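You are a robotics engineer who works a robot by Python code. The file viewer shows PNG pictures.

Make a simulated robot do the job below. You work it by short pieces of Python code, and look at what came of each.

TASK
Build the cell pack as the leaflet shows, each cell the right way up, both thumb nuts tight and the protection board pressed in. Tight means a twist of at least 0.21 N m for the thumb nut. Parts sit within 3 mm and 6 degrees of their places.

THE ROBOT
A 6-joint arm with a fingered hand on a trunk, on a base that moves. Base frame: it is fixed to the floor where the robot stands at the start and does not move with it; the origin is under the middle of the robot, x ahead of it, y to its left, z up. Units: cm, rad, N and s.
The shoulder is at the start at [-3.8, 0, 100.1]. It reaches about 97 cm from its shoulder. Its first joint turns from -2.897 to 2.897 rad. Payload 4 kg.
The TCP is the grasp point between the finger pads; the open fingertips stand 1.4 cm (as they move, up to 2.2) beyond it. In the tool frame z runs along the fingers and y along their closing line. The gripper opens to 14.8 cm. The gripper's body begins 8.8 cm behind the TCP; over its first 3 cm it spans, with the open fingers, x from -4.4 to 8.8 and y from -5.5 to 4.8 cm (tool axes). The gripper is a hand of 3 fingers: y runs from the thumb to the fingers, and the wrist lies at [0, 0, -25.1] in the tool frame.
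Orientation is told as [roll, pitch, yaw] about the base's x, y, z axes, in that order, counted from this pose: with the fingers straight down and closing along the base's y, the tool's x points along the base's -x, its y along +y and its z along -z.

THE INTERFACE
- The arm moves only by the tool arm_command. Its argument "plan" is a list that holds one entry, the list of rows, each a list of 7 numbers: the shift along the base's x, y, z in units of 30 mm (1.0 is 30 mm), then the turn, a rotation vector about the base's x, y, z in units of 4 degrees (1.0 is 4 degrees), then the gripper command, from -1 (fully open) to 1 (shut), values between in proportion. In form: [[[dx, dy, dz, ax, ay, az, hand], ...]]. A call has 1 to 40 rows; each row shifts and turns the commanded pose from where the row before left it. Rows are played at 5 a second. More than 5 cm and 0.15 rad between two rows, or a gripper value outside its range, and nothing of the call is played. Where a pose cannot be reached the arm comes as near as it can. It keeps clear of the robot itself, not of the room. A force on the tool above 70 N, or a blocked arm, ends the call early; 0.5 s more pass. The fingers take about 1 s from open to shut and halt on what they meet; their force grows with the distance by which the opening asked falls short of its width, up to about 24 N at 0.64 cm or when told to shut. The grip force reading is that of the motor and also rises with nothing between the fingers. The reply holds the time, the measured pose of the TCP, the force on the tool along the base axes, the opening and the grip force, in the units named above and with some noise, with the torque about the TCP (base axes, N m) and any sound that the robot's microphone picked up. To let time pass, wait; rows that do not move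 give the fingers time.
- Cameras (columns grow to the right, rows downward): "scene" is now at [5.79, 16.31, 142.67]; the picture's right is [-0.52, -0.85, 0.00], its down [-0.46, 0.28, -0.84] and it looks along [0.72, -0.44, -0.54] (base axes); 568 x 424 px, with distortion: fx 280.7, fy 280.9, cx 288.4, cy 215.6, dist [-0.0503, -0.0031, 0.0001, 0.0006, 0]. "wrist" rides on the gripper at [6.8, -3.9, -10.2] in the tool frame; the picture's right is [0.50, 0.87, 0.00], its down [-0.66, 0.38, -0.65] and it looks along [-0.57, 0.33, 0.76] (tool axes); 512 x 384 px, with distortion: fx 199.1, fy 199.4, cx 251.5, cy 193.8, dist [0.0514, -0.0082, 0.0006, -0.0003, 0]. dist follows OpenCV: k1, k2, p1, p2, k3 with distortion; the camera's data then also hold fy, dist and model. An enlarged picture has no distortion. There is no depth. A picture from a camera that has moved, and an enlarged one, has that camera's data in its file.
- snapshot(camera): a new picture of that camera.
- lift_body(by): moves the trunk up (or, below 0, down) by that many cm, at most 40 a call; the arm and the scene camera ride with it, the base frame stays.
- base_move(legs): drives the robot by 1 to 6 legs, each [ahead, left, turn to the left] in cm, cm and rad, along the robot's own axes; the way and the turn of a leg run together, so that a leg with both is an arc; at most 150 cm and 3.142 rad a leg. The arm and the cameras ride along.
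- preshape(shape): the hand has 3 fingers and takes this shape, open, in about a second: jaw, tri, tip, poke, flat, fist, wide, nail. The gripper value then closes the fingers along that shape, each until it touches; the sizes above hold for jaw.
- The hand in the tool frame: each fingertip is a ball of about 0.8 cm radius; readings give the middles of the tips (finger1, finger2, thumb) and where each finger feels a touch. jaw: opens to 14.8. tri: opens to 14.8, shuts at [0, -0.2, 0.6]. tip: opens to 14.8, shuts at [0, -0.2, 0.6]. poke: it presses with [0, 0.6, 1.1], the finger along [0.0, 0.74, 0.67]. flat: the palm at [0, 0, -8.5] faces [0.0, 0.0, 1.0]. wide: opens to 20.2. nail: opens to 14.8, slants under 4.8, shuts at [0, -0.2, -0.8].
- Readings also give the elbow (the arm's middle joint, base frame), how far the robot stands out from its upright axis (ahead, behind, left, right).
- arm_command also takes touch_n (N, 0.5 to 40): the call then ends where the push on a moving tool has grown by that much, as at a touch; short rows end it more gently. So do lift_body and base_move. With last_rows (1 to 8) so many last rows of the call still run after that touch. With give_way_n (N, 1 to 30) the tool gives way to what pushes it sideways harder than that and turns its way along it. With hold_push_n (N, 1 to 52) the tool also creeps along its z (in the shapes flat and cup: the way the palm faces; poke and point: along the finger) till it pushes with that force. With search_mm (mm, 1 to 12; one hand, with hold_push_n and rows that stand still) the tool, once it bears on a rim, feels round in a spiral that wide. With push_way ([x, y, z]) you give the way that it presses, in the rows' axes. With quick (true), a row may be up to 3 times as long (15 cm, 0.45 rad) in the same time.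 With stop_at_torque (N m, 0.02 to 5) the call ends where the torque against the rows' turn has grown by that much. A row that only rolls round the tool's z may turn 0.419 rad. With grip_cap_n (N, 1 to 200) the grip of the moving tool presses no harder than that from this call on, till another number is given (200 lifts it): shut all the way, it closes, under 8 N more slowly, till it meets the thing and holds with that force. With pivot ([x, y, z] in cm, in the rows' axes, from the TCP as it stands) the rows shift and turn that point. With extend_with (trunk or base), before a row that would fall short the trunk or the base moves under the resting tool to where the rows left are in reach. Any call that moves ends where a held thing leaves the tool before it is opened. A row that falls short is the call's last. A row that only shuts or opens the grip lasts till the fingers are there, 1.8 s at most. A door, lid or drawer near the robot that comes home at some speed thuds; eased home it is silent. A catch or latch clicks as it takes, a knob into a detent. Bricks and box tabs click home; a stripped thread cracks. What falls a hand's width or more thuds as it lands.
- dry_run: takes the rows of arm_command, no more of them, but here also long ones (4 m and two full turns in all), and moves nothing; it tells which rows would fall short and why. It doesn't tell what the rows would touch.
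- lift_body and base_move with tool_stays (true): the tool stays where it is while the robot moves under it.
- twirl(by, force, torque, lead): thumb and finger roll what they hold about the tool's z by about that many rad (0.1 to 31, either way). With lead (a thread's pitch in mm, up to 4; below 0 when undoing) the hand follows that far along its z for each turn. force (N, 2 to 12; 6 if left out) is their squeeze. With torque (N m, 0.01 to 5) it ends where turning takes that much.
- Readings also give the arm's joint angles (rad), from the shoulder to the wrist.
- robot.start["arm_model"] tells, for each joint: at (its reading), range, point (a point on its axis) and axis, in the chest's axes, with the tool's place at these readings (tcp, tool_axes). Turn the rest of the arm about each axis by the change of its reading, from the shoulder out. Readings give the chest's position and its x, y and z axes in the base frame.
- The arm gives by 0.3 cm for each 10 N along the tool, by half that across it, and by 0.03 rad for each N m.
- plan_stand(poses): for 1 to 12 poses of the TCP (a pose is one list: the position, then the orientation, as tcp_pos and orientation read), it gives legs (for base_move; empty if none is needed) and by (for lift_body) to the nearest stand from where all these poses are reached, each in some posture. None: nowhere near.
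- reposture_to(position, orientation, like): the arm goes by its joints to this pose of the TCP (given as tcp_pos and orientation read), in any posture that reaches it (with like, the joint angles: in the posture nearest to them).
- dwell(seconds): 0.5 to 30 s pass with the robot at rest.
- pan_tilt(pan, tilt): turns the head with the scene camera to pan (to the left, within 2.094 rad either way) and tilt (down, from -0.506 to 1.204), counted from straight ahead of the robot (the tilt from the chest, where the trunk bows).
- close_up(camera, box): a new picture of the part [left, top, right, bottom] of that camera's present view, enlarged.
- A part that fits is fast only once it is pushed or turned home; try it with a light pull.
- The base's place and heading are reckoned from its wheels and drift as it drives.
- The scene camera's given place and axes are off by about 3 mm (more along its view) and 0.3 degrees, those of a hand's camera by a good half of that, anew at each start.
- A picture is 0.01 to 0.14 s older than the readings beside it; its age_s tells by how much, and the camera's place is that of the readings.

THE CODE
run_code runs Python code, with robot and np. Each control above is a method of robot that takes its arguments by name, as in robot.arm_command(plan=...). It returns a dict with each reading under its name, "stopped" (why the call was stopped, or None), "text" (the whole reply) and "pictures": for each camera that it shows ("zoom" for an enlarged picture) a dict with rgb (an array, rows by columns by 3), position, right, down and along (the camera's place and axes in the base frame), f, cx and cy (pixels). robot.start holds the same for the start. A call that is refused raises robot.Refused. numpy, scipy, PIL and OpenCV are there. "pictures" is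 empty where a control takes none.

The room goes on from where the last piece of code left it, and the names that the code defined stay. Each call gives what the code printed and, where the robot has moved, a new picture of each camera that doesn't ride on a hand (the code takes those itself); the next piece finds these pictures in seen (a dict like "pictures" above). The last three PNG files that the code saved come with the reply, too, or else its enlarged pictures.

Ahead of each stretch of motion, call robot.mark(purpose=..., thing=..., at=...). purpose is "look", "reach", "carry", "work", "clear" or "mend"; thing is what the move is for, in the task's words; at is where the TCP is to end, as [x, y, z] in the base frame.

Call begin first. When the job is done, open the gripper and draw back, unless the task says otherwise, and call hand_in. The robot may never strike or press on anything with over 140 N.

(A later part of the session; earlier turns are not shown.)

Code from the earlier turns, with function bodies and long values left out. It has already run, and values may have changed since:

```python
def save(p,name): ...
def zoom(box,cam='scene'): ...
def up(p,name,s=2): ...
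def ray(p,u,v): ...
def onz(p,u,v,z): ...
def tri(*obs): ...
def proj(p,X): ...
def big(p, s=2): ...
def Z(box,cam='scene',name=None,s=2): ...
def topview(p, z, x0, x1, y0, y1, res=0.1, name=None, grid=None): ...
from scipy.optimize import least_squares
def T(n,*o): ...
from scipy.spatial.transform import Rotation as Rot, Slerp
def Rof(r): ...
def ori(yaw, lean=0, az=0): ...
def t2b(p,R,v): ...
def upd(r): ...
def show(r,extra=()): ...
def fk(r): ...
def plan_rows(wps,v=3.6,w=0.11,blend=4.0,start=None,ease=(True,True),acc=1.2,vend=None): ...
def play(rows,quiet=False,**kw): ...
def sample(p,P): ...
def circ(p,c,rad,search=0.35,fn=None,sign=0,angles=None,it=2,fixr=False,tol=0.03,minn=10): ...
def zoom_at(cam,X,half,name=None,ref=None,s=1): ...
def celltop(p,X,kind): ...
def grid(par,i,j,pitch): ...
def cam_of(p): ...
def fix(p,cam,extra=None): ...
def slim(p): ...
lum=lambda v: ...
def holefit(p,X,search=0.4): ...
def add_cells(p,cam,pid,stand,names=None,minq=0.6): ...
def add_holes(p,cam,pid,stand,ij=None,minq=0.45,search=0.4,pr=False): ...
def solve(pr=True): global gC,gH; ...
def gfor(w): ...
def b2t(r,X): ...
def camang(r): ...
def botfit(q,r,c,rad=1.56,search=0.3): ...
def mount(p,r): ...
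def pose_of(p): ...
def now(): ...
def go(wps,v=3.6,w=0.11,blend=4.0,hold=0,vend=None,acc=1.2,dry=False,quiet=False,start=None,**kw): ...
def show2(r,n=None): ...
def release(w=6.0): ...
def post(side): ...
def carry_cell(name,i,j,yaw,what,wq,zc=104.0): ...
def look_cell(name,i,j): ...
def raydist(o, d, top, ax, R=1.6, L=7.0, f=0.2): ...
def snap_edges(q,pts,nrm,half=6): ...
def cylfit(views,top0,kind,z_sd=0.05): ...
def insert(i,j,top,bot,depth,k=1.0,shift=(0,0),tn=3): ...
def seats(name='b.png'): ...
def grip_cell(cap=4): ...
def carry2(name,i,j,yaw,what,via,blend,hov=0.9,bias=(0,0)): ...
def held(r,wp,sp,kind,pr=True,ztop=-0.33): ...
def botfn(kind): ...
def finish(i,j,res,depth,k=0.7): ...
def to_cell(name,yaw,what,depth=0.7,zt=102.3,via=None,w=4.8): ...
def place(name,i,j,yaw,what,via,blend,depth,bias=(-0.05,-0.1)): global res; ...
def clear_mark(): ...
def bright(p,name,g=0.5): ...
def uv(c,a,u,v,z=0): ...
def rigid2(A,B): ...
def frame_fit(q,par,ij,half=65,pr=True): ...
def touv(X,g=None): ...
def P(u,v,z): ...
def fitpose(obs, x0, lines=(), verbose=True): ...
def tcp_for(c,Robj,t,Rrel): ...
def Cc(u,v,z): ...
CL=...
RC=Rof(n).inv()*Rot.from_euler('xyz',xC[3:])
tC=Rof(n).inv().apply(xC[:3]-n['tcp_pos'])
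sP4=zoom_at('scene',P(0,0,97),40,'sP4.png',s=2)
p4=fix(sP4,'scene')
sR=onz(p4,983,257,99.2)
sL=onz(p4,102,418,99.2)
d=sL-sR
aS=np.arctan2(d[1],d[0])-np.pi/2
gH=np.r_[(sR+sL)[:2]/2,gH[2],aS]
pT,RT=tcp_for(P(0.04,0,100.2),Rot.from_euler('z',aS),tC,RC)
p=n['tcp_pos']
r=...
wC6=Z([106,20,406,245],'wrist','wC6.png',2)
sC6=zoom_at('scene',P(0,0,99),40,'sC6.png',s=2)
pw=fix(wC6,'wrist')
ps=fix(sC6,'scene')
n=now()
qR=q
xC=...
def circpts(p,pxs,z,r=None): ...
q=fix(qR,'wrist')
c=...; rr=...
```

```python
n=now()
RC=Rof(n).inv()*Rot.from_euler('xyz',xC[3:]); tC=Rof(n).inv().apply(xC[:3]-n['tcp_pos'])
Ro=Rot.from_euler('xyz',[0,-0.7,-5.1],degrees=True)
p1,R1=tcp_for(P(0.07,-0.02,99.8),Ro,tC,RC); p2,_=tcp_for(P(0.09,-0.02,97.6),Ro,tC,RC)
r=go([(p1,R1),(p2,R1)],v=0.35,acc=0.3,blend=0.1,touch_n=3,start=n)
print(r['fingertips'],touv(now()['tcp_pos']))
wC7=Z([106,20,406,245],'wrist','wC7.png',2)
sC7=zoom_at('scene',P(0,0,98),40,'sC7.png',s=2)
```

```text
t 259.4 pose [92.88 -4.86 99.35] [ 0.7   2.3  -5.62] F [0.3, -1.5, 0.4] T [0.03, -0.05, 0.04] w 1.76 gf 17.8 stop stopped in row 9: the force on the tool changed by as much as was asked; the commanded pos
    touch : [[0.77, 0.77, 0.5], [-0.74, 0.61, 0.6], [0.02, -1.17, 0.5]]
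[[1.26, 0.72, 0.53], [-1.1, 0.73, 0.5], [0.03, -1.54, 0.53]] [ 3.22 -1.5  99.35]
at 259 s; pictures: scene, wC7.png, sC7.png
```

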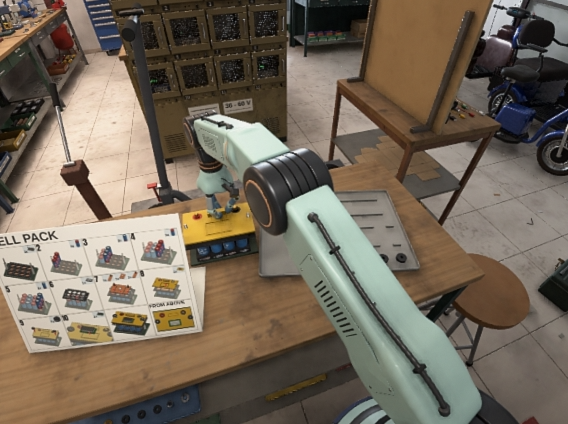

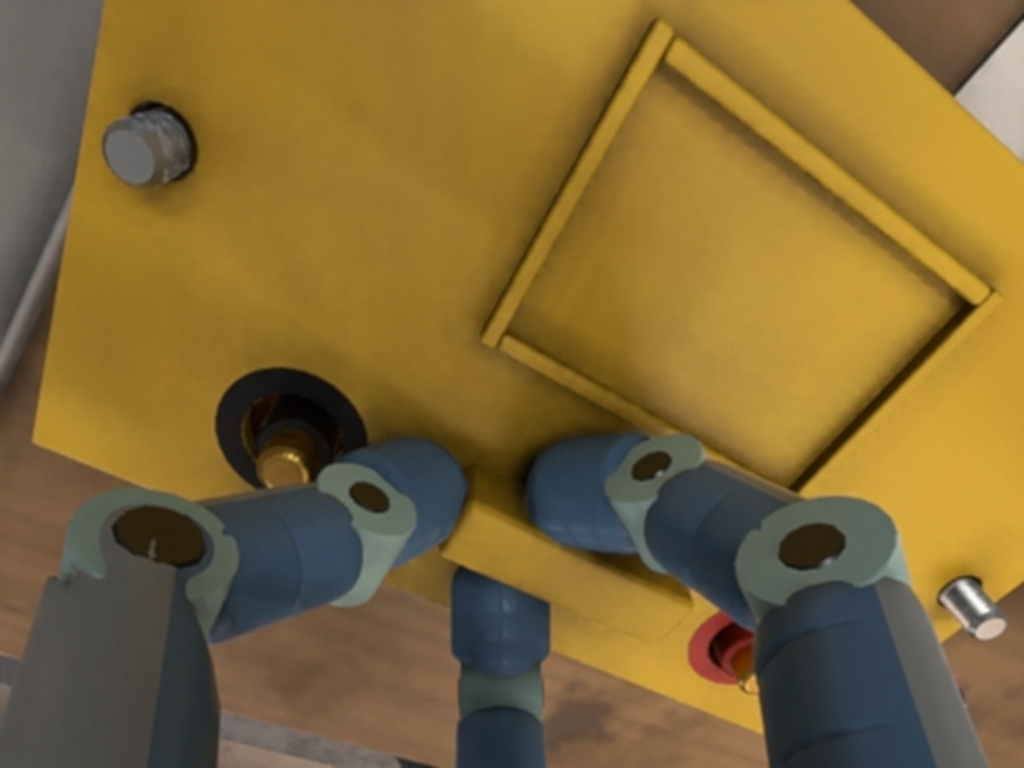

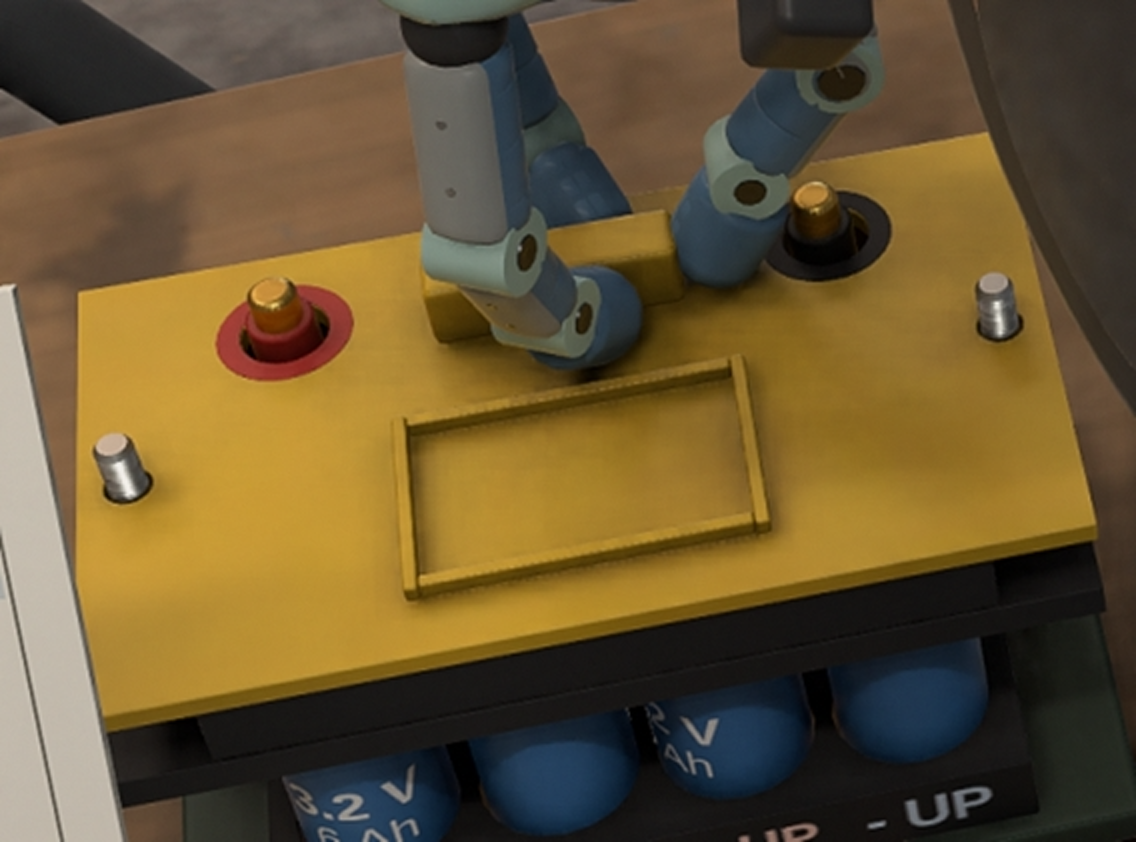

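```python
n=now(); p=n['tcp_pos']
robot.mark(purpose='clear',thing='cover',at=[p[0],p[1],103.5])
r=play([[0,0,0,0,0,0,gfor(3.0)]],quiet=True); show2(r); print(r['fingertips'])
n=now(); p=n['tcp_pos']
robot.mark(purpose='reach',thing='first thumb nut',at=[67.15,-45.55,90.1])
r=go([([p[0],p[1],104.0],None,None),([82,-22,104],ori(-25),gfor(4.4)),([67.15,-45.55,98.5],ori(-47.2)),([67.15,-45.55,94.0],ori(-47.2))],v=4.2,acc=1.2,blend=[2,5,3])
print(r['fingertips'])
wN1=Z([128,60,384,252],'wrist','wN1.png',2)
sN1=zoom_at('scene',[67,-46,90],35,'sN1.png',s=2)
sP5=zoom_at('scene',P(0,0,97),40,'sP5.png',s=2)
```

```text
t 260.7 pose [92.92 -4.64 99.48] [ 0.65  2.4  -5.6 ] F [0.19, -0.14, 1.09] T [0.02, 0.0, -0.01] w 3.17 gf 0.0 stop 
    touch : [None, [-2.1, 0.67, 1.55], [-0.4, -2.7, 1.47]]
[[1.97, 1.11, 0.62], [-1.95, 1.24, 0.62], [-0.01, -2.38, 0.57]]
t 264.7 pose [ 66.95 -45.6   93.84] [  0.07   0.29 -46.83] F [-0.3, -0.4, -0.6] T [-0.04, -0.03, -0.01] w 4.36 gf 0.0 stop 
[[2.6, 1.62, 0.57], [-2.66, 1.47, 0.55], [0.0, -3.06, 0.62]]
at 265 s; pictures: scene, wN1.png, sN1.png, sP5.png
```

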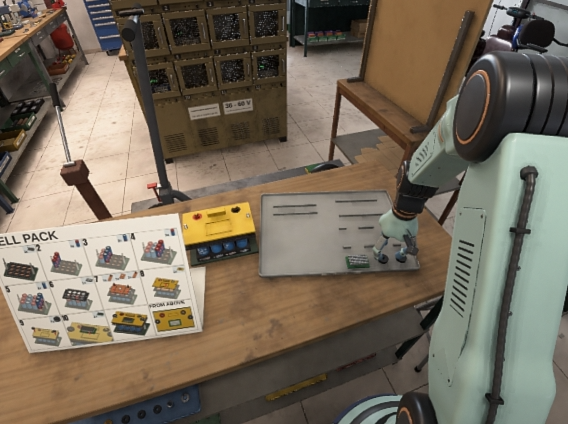

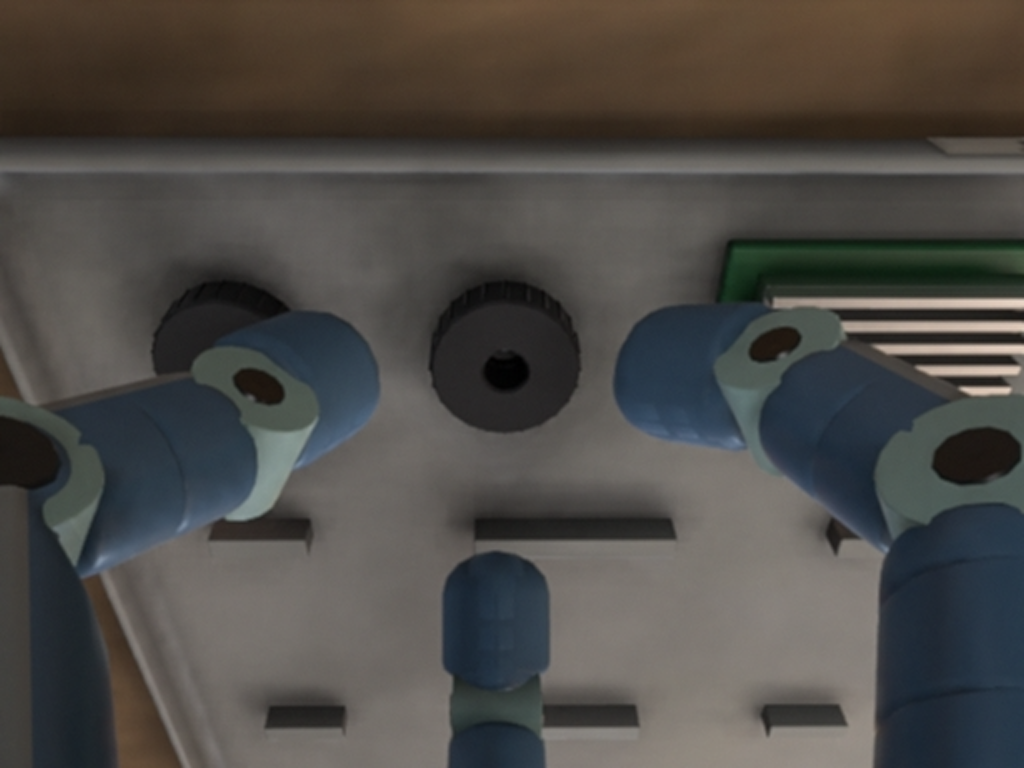

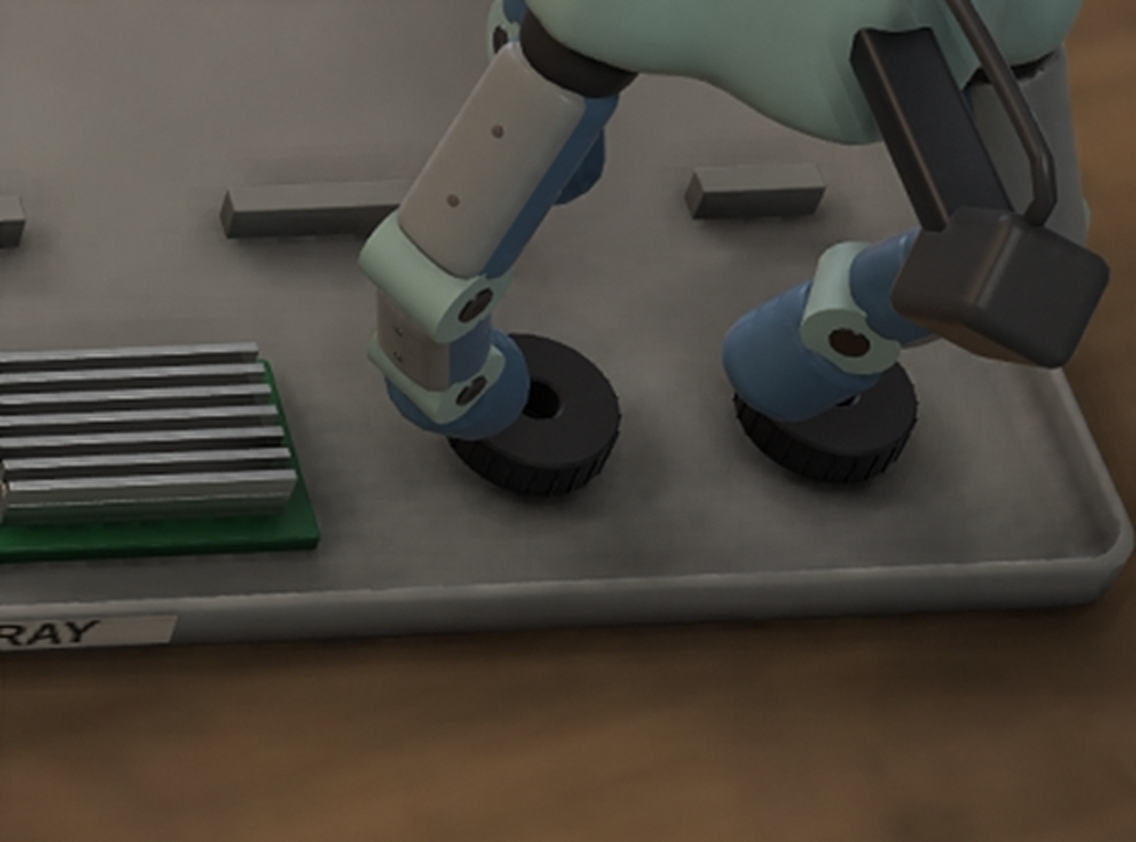

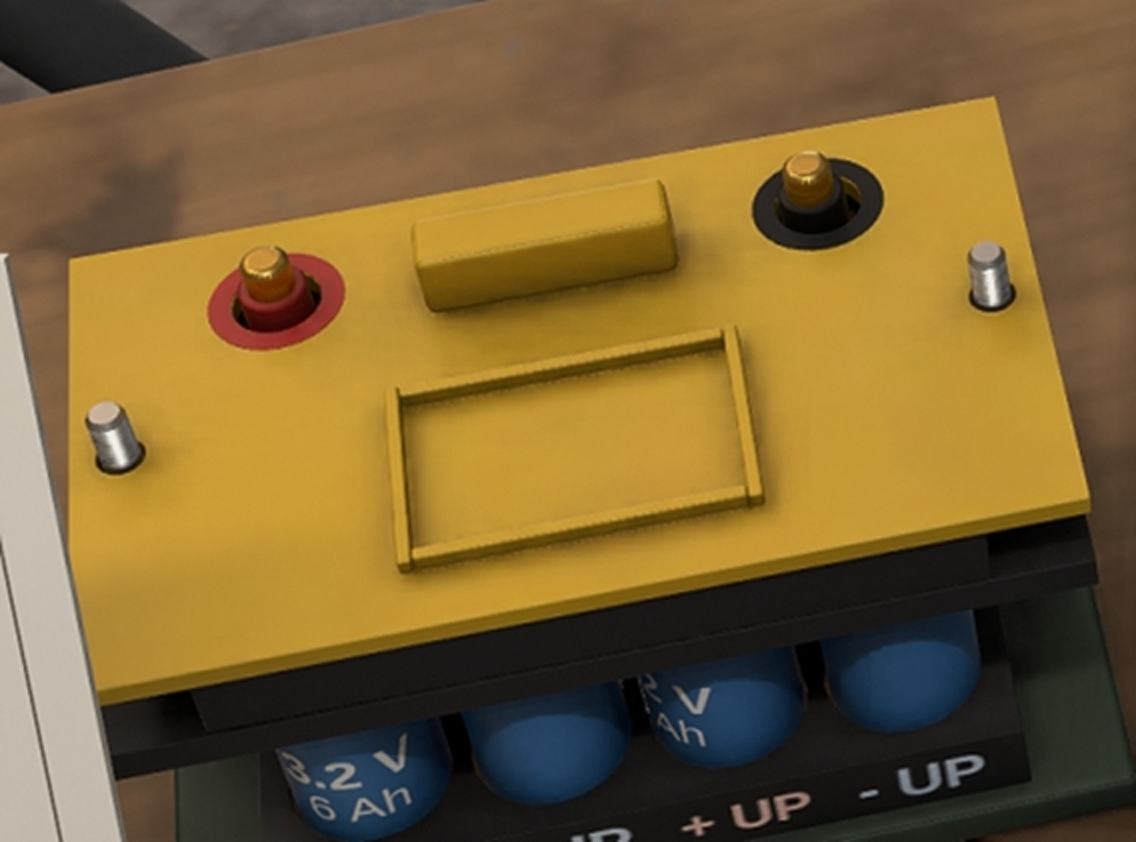

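```python
pw=fix(wN1,'wrist'); ps=fix(sN1,'scene'); p5=fix(sP5,'scene')
print(tri((pw,506,370),(ps,539,400)))
for z in (89.6,89.75,89.9):
    c=onz(pw,506,370,z); o=circ(pw,c,1.6,0.25,angles=np.arange(-110,75,4)); o2=circ(pw,c,0.47,0.15)
    print(z,c,o[0],o[1],o[2],'hole',o2[0],o2[1],onz(ps,539,400,z))
print('nut bottom front edge (wrist)',[onz(pw,505,281,z) for z in (88.4,88.5,88.6)])
print('board corner',tri((pw,728,241),(ps,318,538)))
print('studs',touv(onz(p5,987,253,99.2)),touv(onz(p5,105,413,99.2)),'holes',touv(onz(p5,992,294,97.8)),touv(onz(p5,120,456,97.8)))
```

```text
(array([ 66.96, -45.4 ,  90.12]), [0.007216727394365799, 0.007216727394372702])
89.6 [ 67.23 -45.48  89.6 ] [ 67.21 -45.5   89.6 ] 1.5141665456348938 1.0 hole [ 67.26 -45.48  89.6 ] 0.45348571469642207 [ 67.24 -45.74  89.6 ]
89.75 [ 67.15 -45.46  89.75] [ 67.12 -45.47  89.75] 1.4987988612853695 1.0 hole [ 67.17 -45.46  89.75] 0.4483856009191662 [ 67.16 -45.64  89.75]
89.9 [ 67.07 -45.43  89.9 ] [ 67.04 -45.45  89.9 ] 1.4833436751003064 1.0 hole [ 67.09 -45.44  89.9 ] 0.4440560371103156 [ 67.08 -45.55  89.9 ]
nut bottom front edge (wrist) [array([ 65.94, -45.1 ,  88.4 ]), array([ 65.9 , -45.09,  88.5 ]), array([ 65.86, -45.08,  88.6 ])]
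board corner (array([ 66.33, -40.76,  88.82]), [0.07913989348348952, 0.07913989348348408])
studs [-0.03 -8.79 99.2 ] [ 0.    8.79 99.2 ] holes [ 0.16 -8.77 97.8 ] [ 0.13  8.86 97.8 ]
at 265 s; pictures: none, as the robot has not moved
```

```python
r=go([([67.2,-45.49,91.0],ori(-47.0)),([67.2,-45.49,89.7],ori(-47.0))],v=1.0,acc=0.5,vend=0.15,blend=0.3,touch_n=2.5)
print(r['fingertips'])
r=play([[0,0,0,0,0,0,1.0]],quiet=True,grip_cap_n=5,hold_push_n=2); show2(r); print(r['fingertips'])
wN2=Z([128,60,384,252],'wrist','wN2.png',2)
sN2=zoom_at('scene',[67,-45.5,90],20,'sN2.png',s=2)
```

```text
t 267.3 pose [ 67.32 -45.75  89.96] [ -0.01  -0.25 -47.28] F [1.1, 0.8, 0.3] T [0.03, 0.0, -0.03] w 4.42 gf 0.1 stop stopped in row 7: the force on the tool changed by as much as was asked; the commanded pos
    touch : [[2.42, 1.55, 1.49], None, None]
[[2.6, 1.62, 0.57], [-2.66, 1.47, 0.55], [0.0, -3.06, 0.62]]
t 268.6 pose [ 67.33 -45.76  89.94] [ -0.02  -0.27 -47.28] F [-0.5, -0.2, 0.3] T [0.02, -0.02, 0.0] w 2.72 gf 5.1 stop 
    touch : [[1.28, 0.83, 0.51], [-1.21, 0.88, 0.45], [0.12, -1.34, 0.43]]
[[1.88, 1.04, 0.45], [-1.76, 1.15, 0.5], [-0.02, -1.98, 0.59]]
at 269 s; pictures: scene, wN2.png, sN2.png
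```

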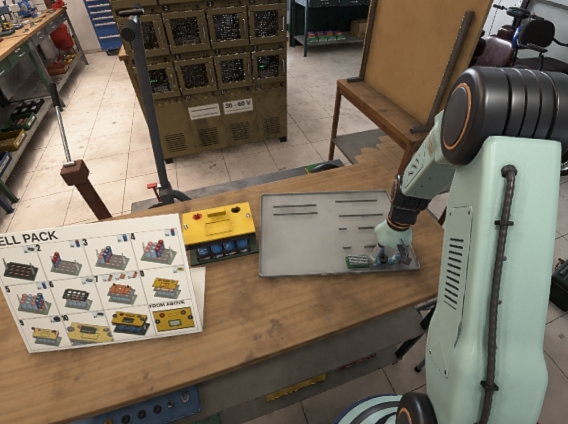

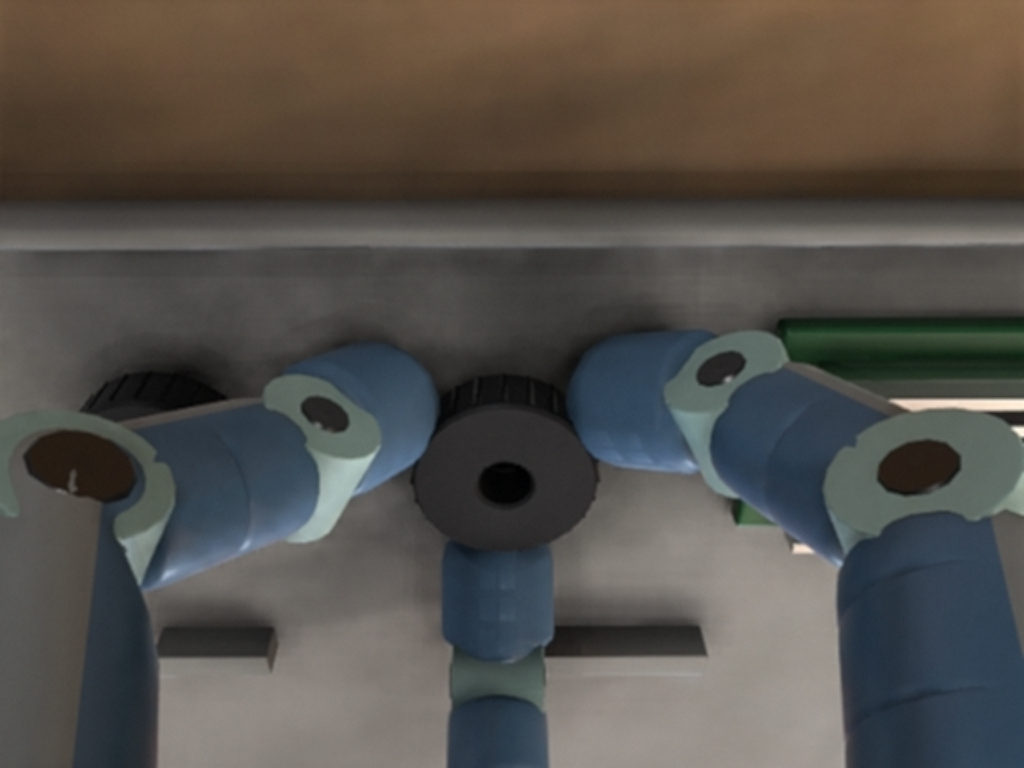

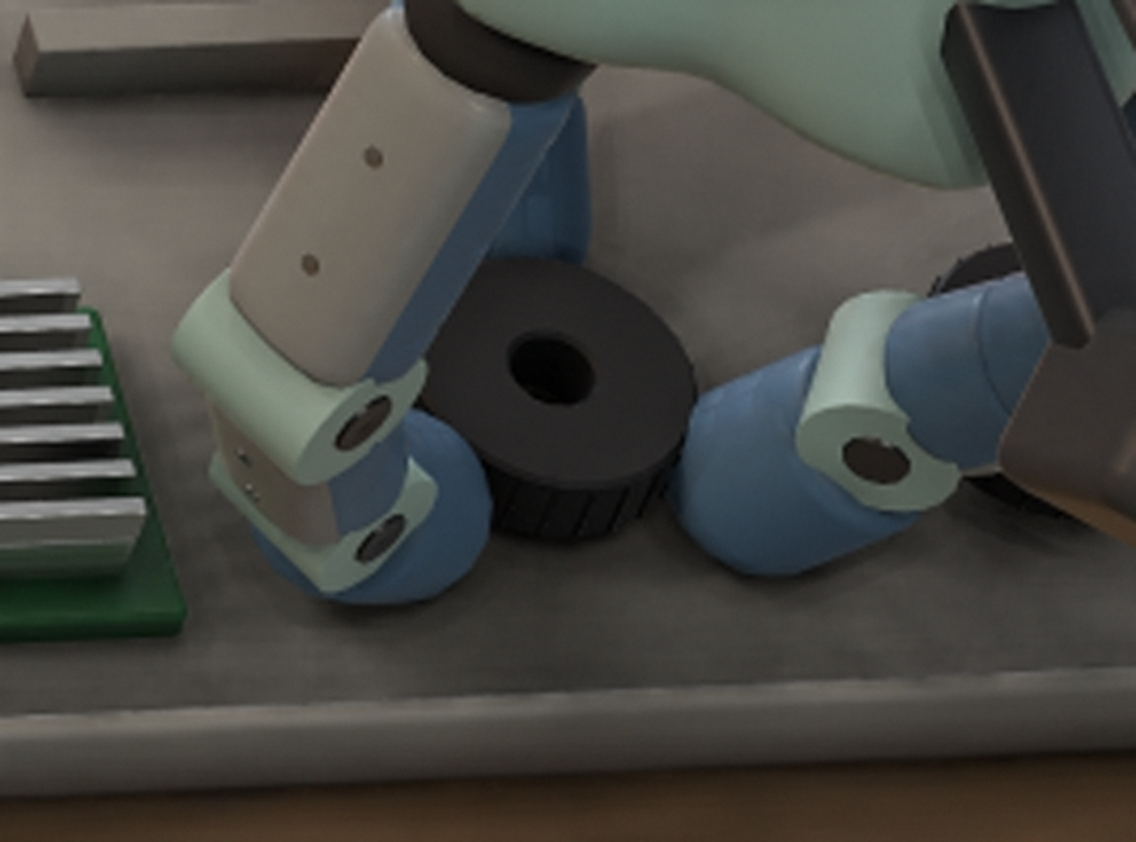

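```python
SR=P(0,-8.79,99.2); SL=P(0,8.79,99.2)
robot.mark(purpose='carry',thing='first thumb nut',at=[SR[0],SR[1],100.3])
n=now(); p=n['tcp_pos']
r=go([([p[0],p[1],95.0],None),([80,-26,104.2],ori(-51)),([SR[0],SR[1],104.2],ori(-55))],v=3.8,acc=0.9,blend=[3,5],vend=0.3,hold=1,grip_cap_n=7)
print(r['fingertips'])
wN3=Z([192,110,320,206],'wrist','wN3.png',2)
sN3=zoom_at('scene',SR+[0,0,2],18,'sN3.png',s=2)
```

```text
t 272.3 pose [ 88.86 -11.55 104.09] [ -0.33  -0.07 -55.14] F [-0.4, -0.4, 0.3] T [0.0, 0.01, 0.03] w 2.72 gf 7.5 stop 
    touch : [[1.33, 0.94, 0.55], [-1.29, 0.87, 0.53], [-0.01, -1.33, 0.54]]
[[1.85, 1.05, 0.49], [-1.83, 1.03, 0.42], [-0.02, -1.96, 0.55]]
at 272 s; pictures: scene, wN3.png, sN3.png
```

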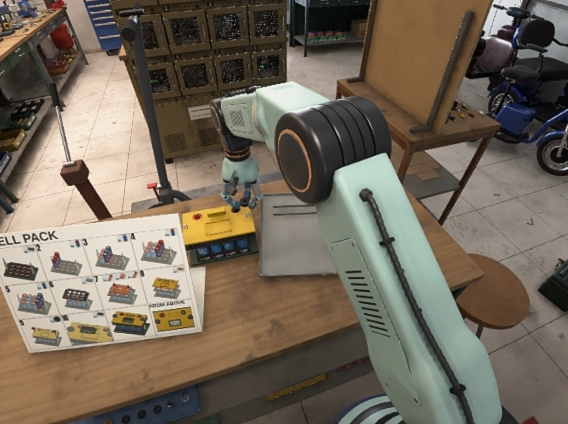

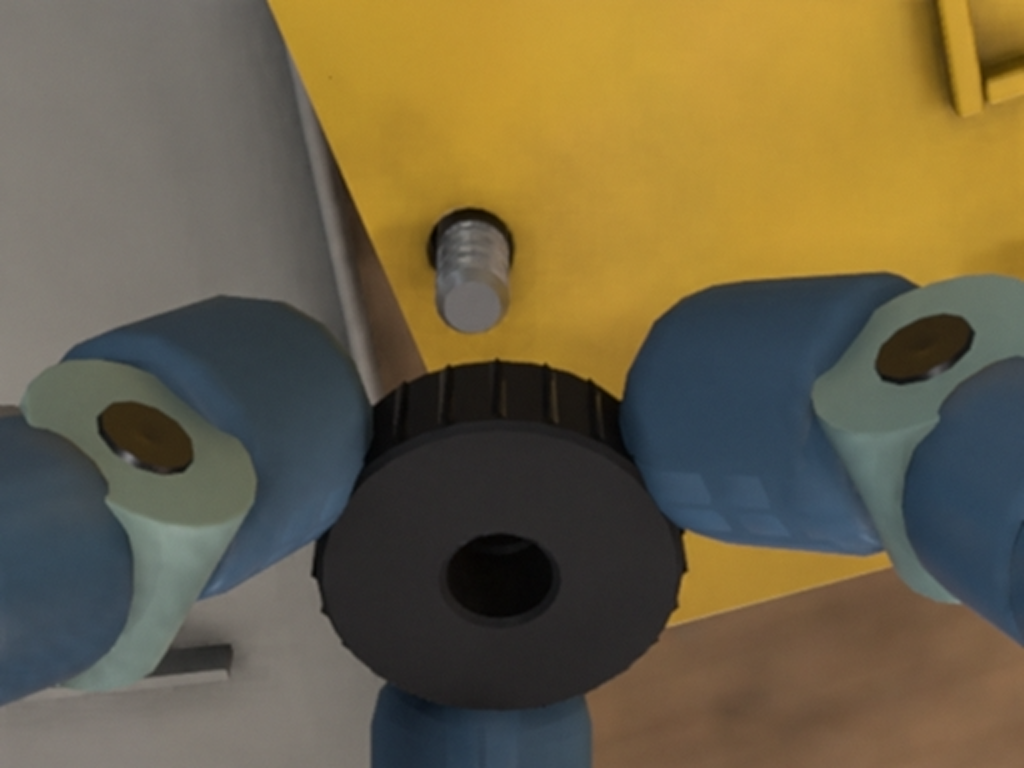

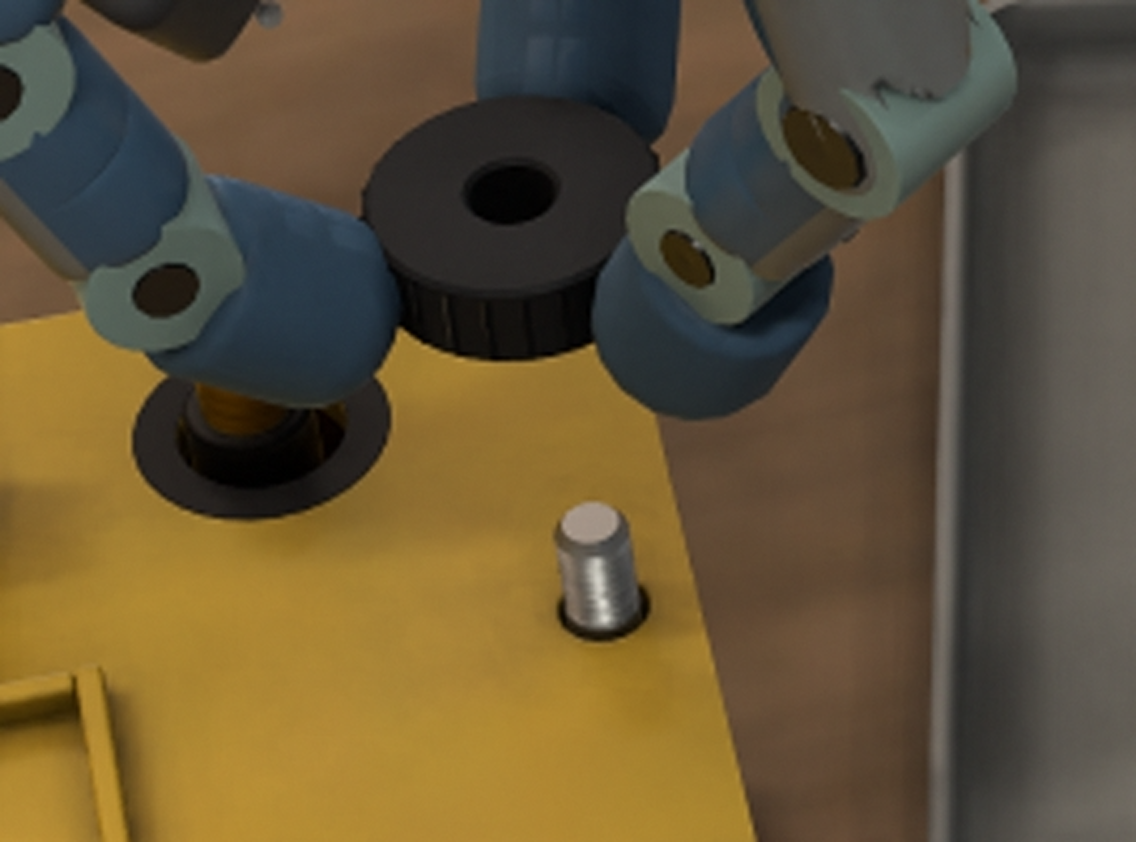

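```python
pw=fix(wN3,'wrist'); ps=fix(sN3,'scene'); n=now()
Xs,e=tri((pw,472,306),(ps,590,522)); print('stud',Xs,e)
Xn,e=tri((pw,501,580),(ps,512,191)); print('nut',Xn,e,b2t(n,Xn))
print('wrist stud',onz(pw,472,306,99.2),'scene stud',onz(ps,590,522,99.2))
for z in (103.8,103.9,104.0): print(z,'wrist nut',onz(pw,501,580,z),'scene nut',onz(ps,512,191,z))
print(tri((pw,471,247),(ps,603,608)))
```

```text
stud [ 88.92 -11.75  99.27] [0.05678895505467732, 0.05678895505467196]
nut [ 89.   -11.49 104.01] [0.06191034033345273, 0.06191034033344294] [-0.03  0.14  0.07]
wrist stud [ 88.93 -11.71  99.2 ] scene stud [ 89.01 -11.82  99.2 ]
103.8 wrist nut [ 89.1 -11.5 103.8] scene nut [ 89.28 -11.58 103.8 ]
103.9 wrist nut [ 89.03 -11.47 103.9 ] scene nut [ 89.17 -11.56 103.9 ]
104.0 wrist nut [ 88.96 -11.44 104.  ] scene nut [ 89.06 -11.55 104.  ]
(array([ 88.85, -11.74,  98.04]), [0.05587171431024643, 0.055871714310239906])
at 272 s; pictures: none, as the robot has not moved
```

```python
n=now(); p=n['tcp_pos']; dn=Xn-p
tgt=np.r_[Xs[:2]-dn[:2],101.0]
r=go([(tgt,ori(-55))],v=1.2,acc=0.5,vend=0.3,hold=1,start=n)
wN4=Z([192,110,320,206],'wrist','wN4.png',2)
sN4=zoom_at('scene',SR+[0,0,1],18,'sN4.png',s=2); print(tgt)
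```

```text
t 273.6 pose [ 88.76 -12.01 101.06] [  0.27   0.1  -55.11] F [-0.3, 0.1, -0.5] T [0.02, -0.03, 0.02] w 2.72 gf 7.3 stop 
    touch : [[1.27, 0.85, 0.46], [-1.32, 0.93, 0.46], [0.04, -1.32, 0.56]]
[ 88.78 -11.81 101.  ]
at 274 s; pictures: scene, wN4.png, sN4.png
```

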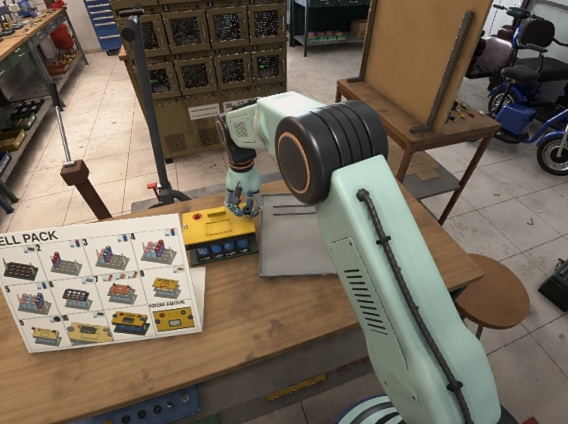

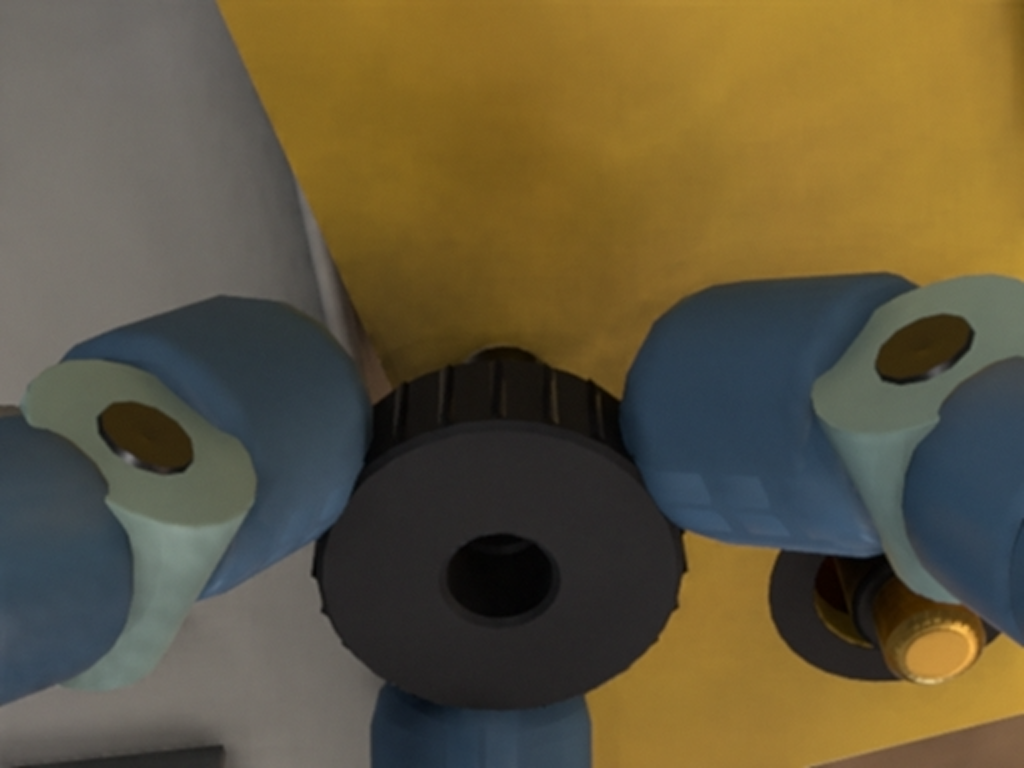

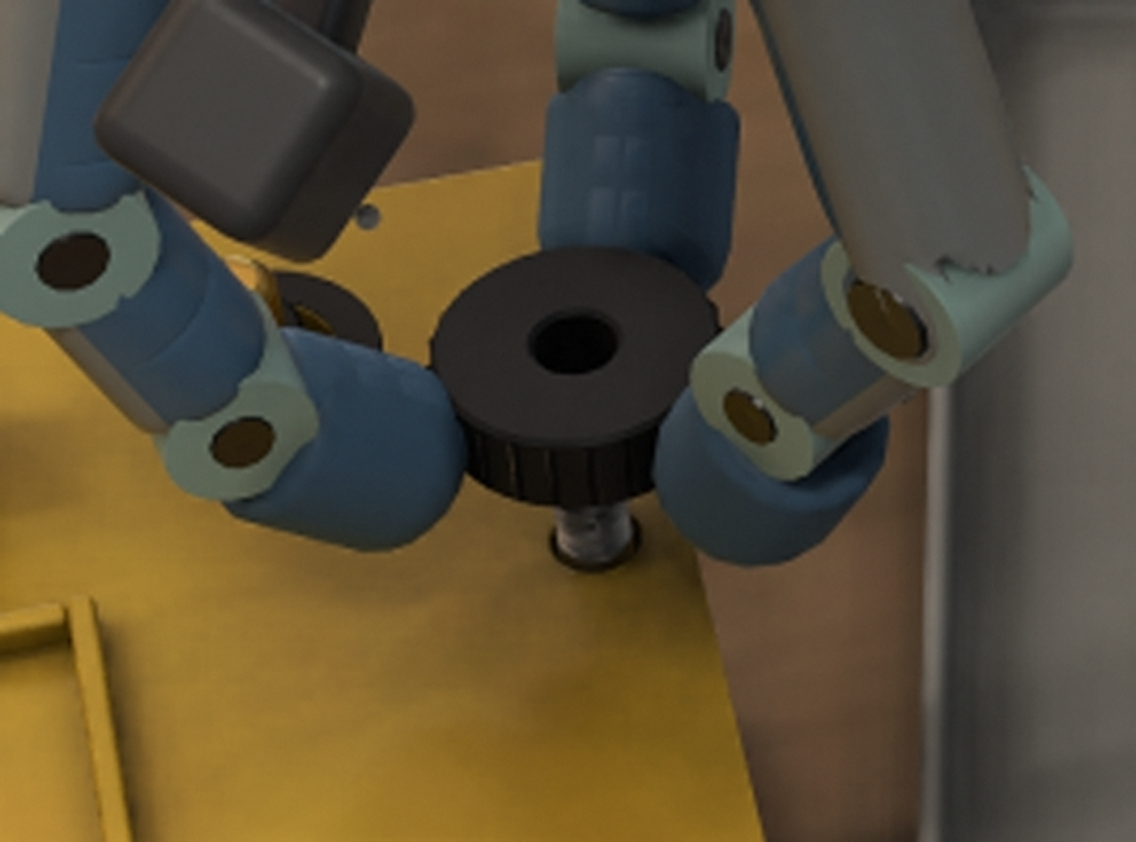

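```python
pw4=fix(wN4,'wrist'); ps4=fix(sN4,'scene'); n=now()
X4,e=tri((pw4,501,580),(ps4,574,343)); print('nut',X4,e)
print('scene: hole now',onz(ps4,595,540,97.85),'before',onz(ps,603,608,97.85),'nut',onz(ps4,574,343,X4[2]),'stud before',onz(ps,590,522,99.27))
print('wrist: hole front edge now',onz(pw4,503,347,97.85),'before',onz(pw,471,208,97.85),'nut',onz(pw4,501,580,X4[2]),'stud before',onz(pw,472,306,99.27))
```

```text
nut [ 88.88 -11.89 100.94] [0.013621499243876223, 0.013621499243872067]
scene: hole now [ 89.04 -11.82  97.85] before [ 89.05 -11.83  97.85] nut [ 88.86 -11.88 100.94] stud before [ 88.94 -11.81  99.27]
wrist: hole front edge now [ 88.56 -11.67  97.85] before [ 88.51 -11.53  97.85] nut [ 88.89 -11.9  100.94] stud before [ 88.9  -11.7   99.27]
at 274 s; pictures: none, as the robot has not moved
```

```python
n=now(); p=n['tcp_pos']
r=go([(p+[0.07,0.06,-0.35],None),(p+[0.07,0.06,-1.7],None)],v=0.22,acc=0.22,blend=0.05,touch_n=3,start=n)
print(r['fingertips'])
wN5=Z([192,110,320,206],'wrist','wN5.png',2)
sN5=zoom_at('scene',SR+[0,0,1],18,'sN5.png',s=2)
```

```text
t 275.8 pose [ 89.   -11.87  99.92] [  0.33   0.11 -55.1 ] F [1.1, -0.7, 1.2] T [-0.04, -0.01, -0.05] w 2.61 gf 7.3 stop stopped in row 8: the force on the tool changed by as much as was asked; the commanded pos
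    touch : [[1.21, 0.88, 0.51], [-1.27, 0.93, 0.56], [-0.03, -1.26, 0.47]]
[[1.85, 1.05, 0.49], [-1.82, 1.07, 0.52], [-0.02, -1.96, 0.55]]
at 276 s; pictures: scene, wN5.png, sN5.png
```

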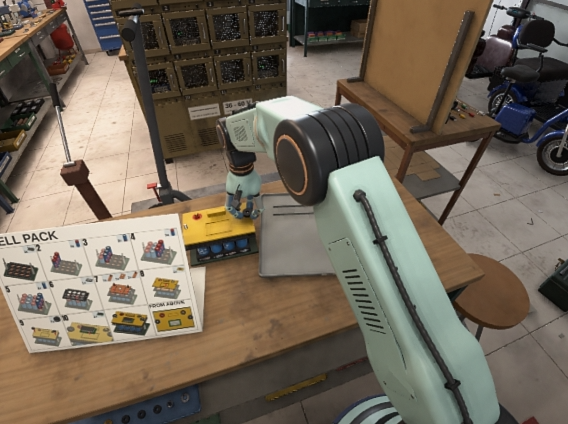

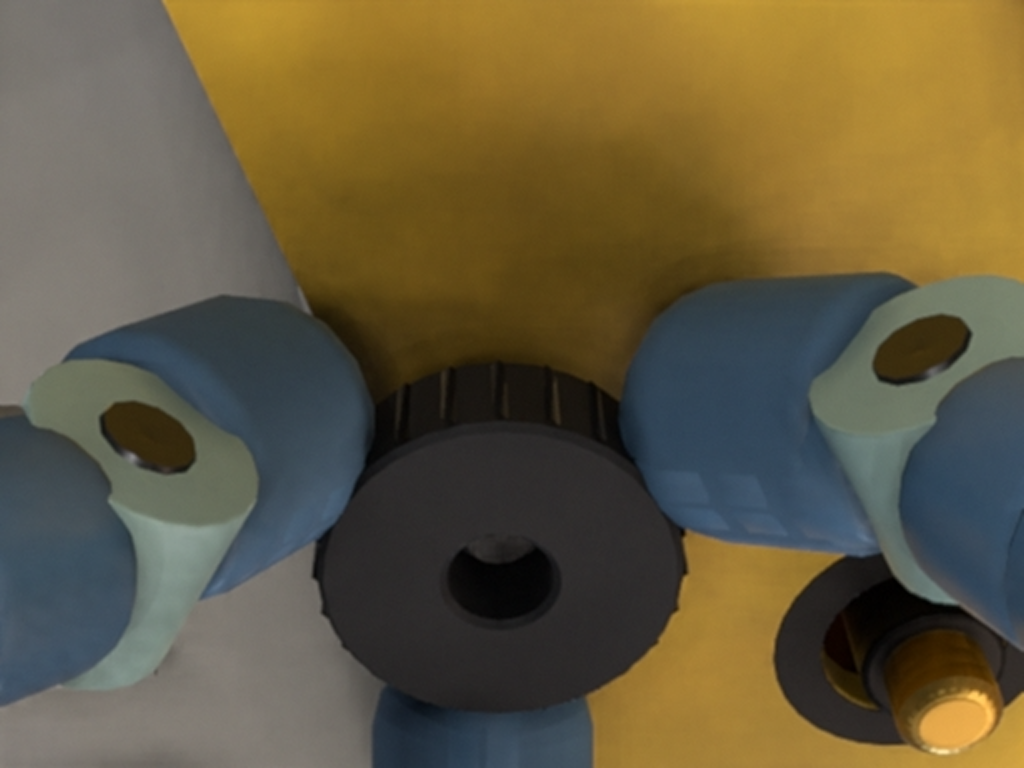

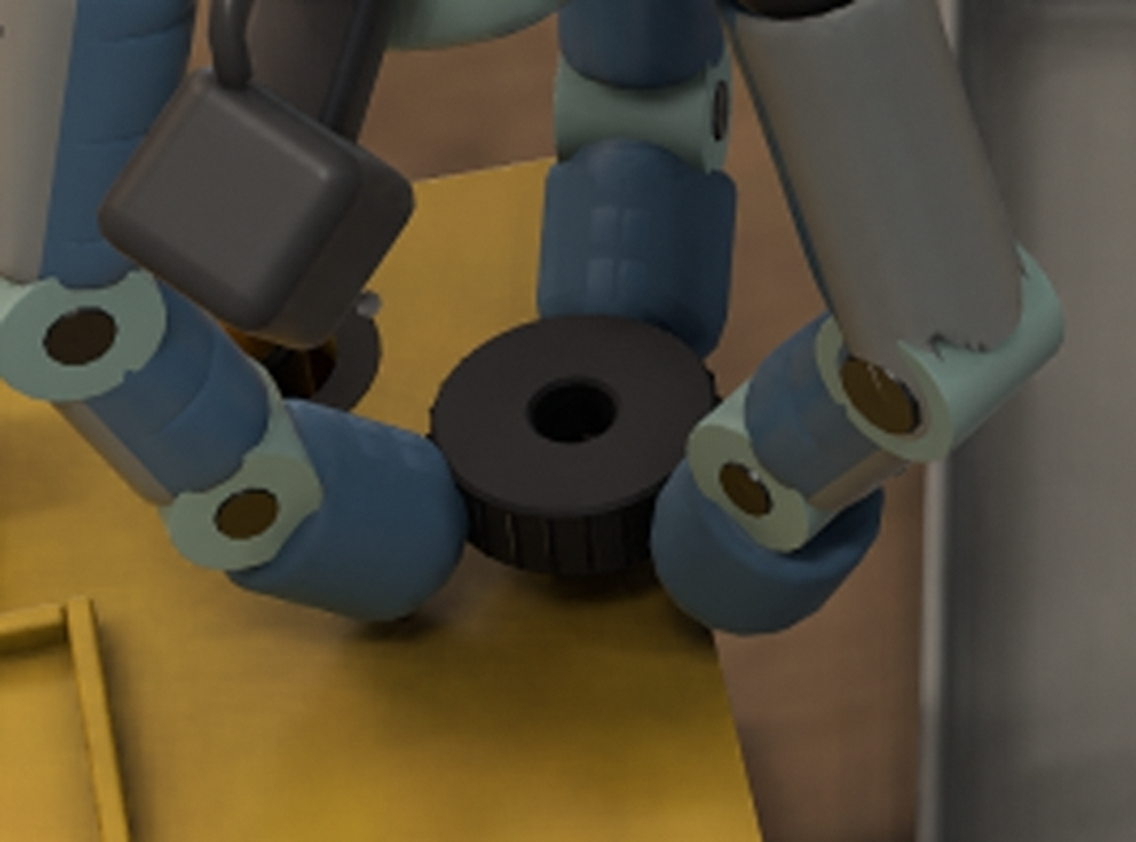

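```python
pw5=fix(wN5,'wrist'); ps5=fix(sN5,'scene'); X5,e=tri((pw5,502,582),(ps5,573,410)); print('nut',X5,e)
n=now(); p=n['tcp_pos']
robot.mark(purpose='work',thing='first thumb nut',at=[p[0],p[1],99.35])
r=upd(robot.twirl(by=12.6,force=6,torque=0.27,lead=1.25)); print(r['text']); print(now())
wN6=Z([192,110,320,206],'wrist','wN6.png',2)
sN6=zoom_at('scene',SR+[0,0,1],18,'sN6.png',s=2)
```

```text
nut [ 89.35 -11.85  99.52] [0.0017898577694303187, 0.0017898577694078024]
clock: 323.9
tcp_pos: [89.14, -11.81, 99.68]
orientation: [0.007, 0.001, -0.998]
ft_force: [0.3, -0.9, -0.2]
mean force: [-0.1, -0.18, -0.08]
ft_torque: [-0.01, -0.01, 0.02]
width: 3.72
grip_force: 0.1
shape: tip
fingertips: [[2.29, 1.31, 0.62], [-2.19, 1.36, 0.6], [0.02, -2.57, 0.59]]
joint angles: [-0.161, 0.775, 0.0, 1.208, -0.012, 1.07, -0.405]
elbow: [57.03, -17.28, 137.57]
trunk travel left (down, up): [-30.8, 0.9]
robot x, y, heading: [27.8, -22.09, 0.006]
stands out: [67.6, 26.0, 35.6, 26.0]
chest position: [23.69, -21.89, 116.27]
chest axes: [[0.9964, 0.0037, -0.0845], [-0.0037, 1.0, 0.0], [0.0845, 0.0003, 0.9964]]
head pan, tilt: [-0.351, 0.801]
fingers rolled: 12.601
strokes: 6
{'tcp_pos': array([ 89.1 , -11.67,  99.71]), 'orientation': array([ 0.01,  0.  , -1.  ])}
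at 324 s; pictures: scene, wN6.png, sN6.png
```

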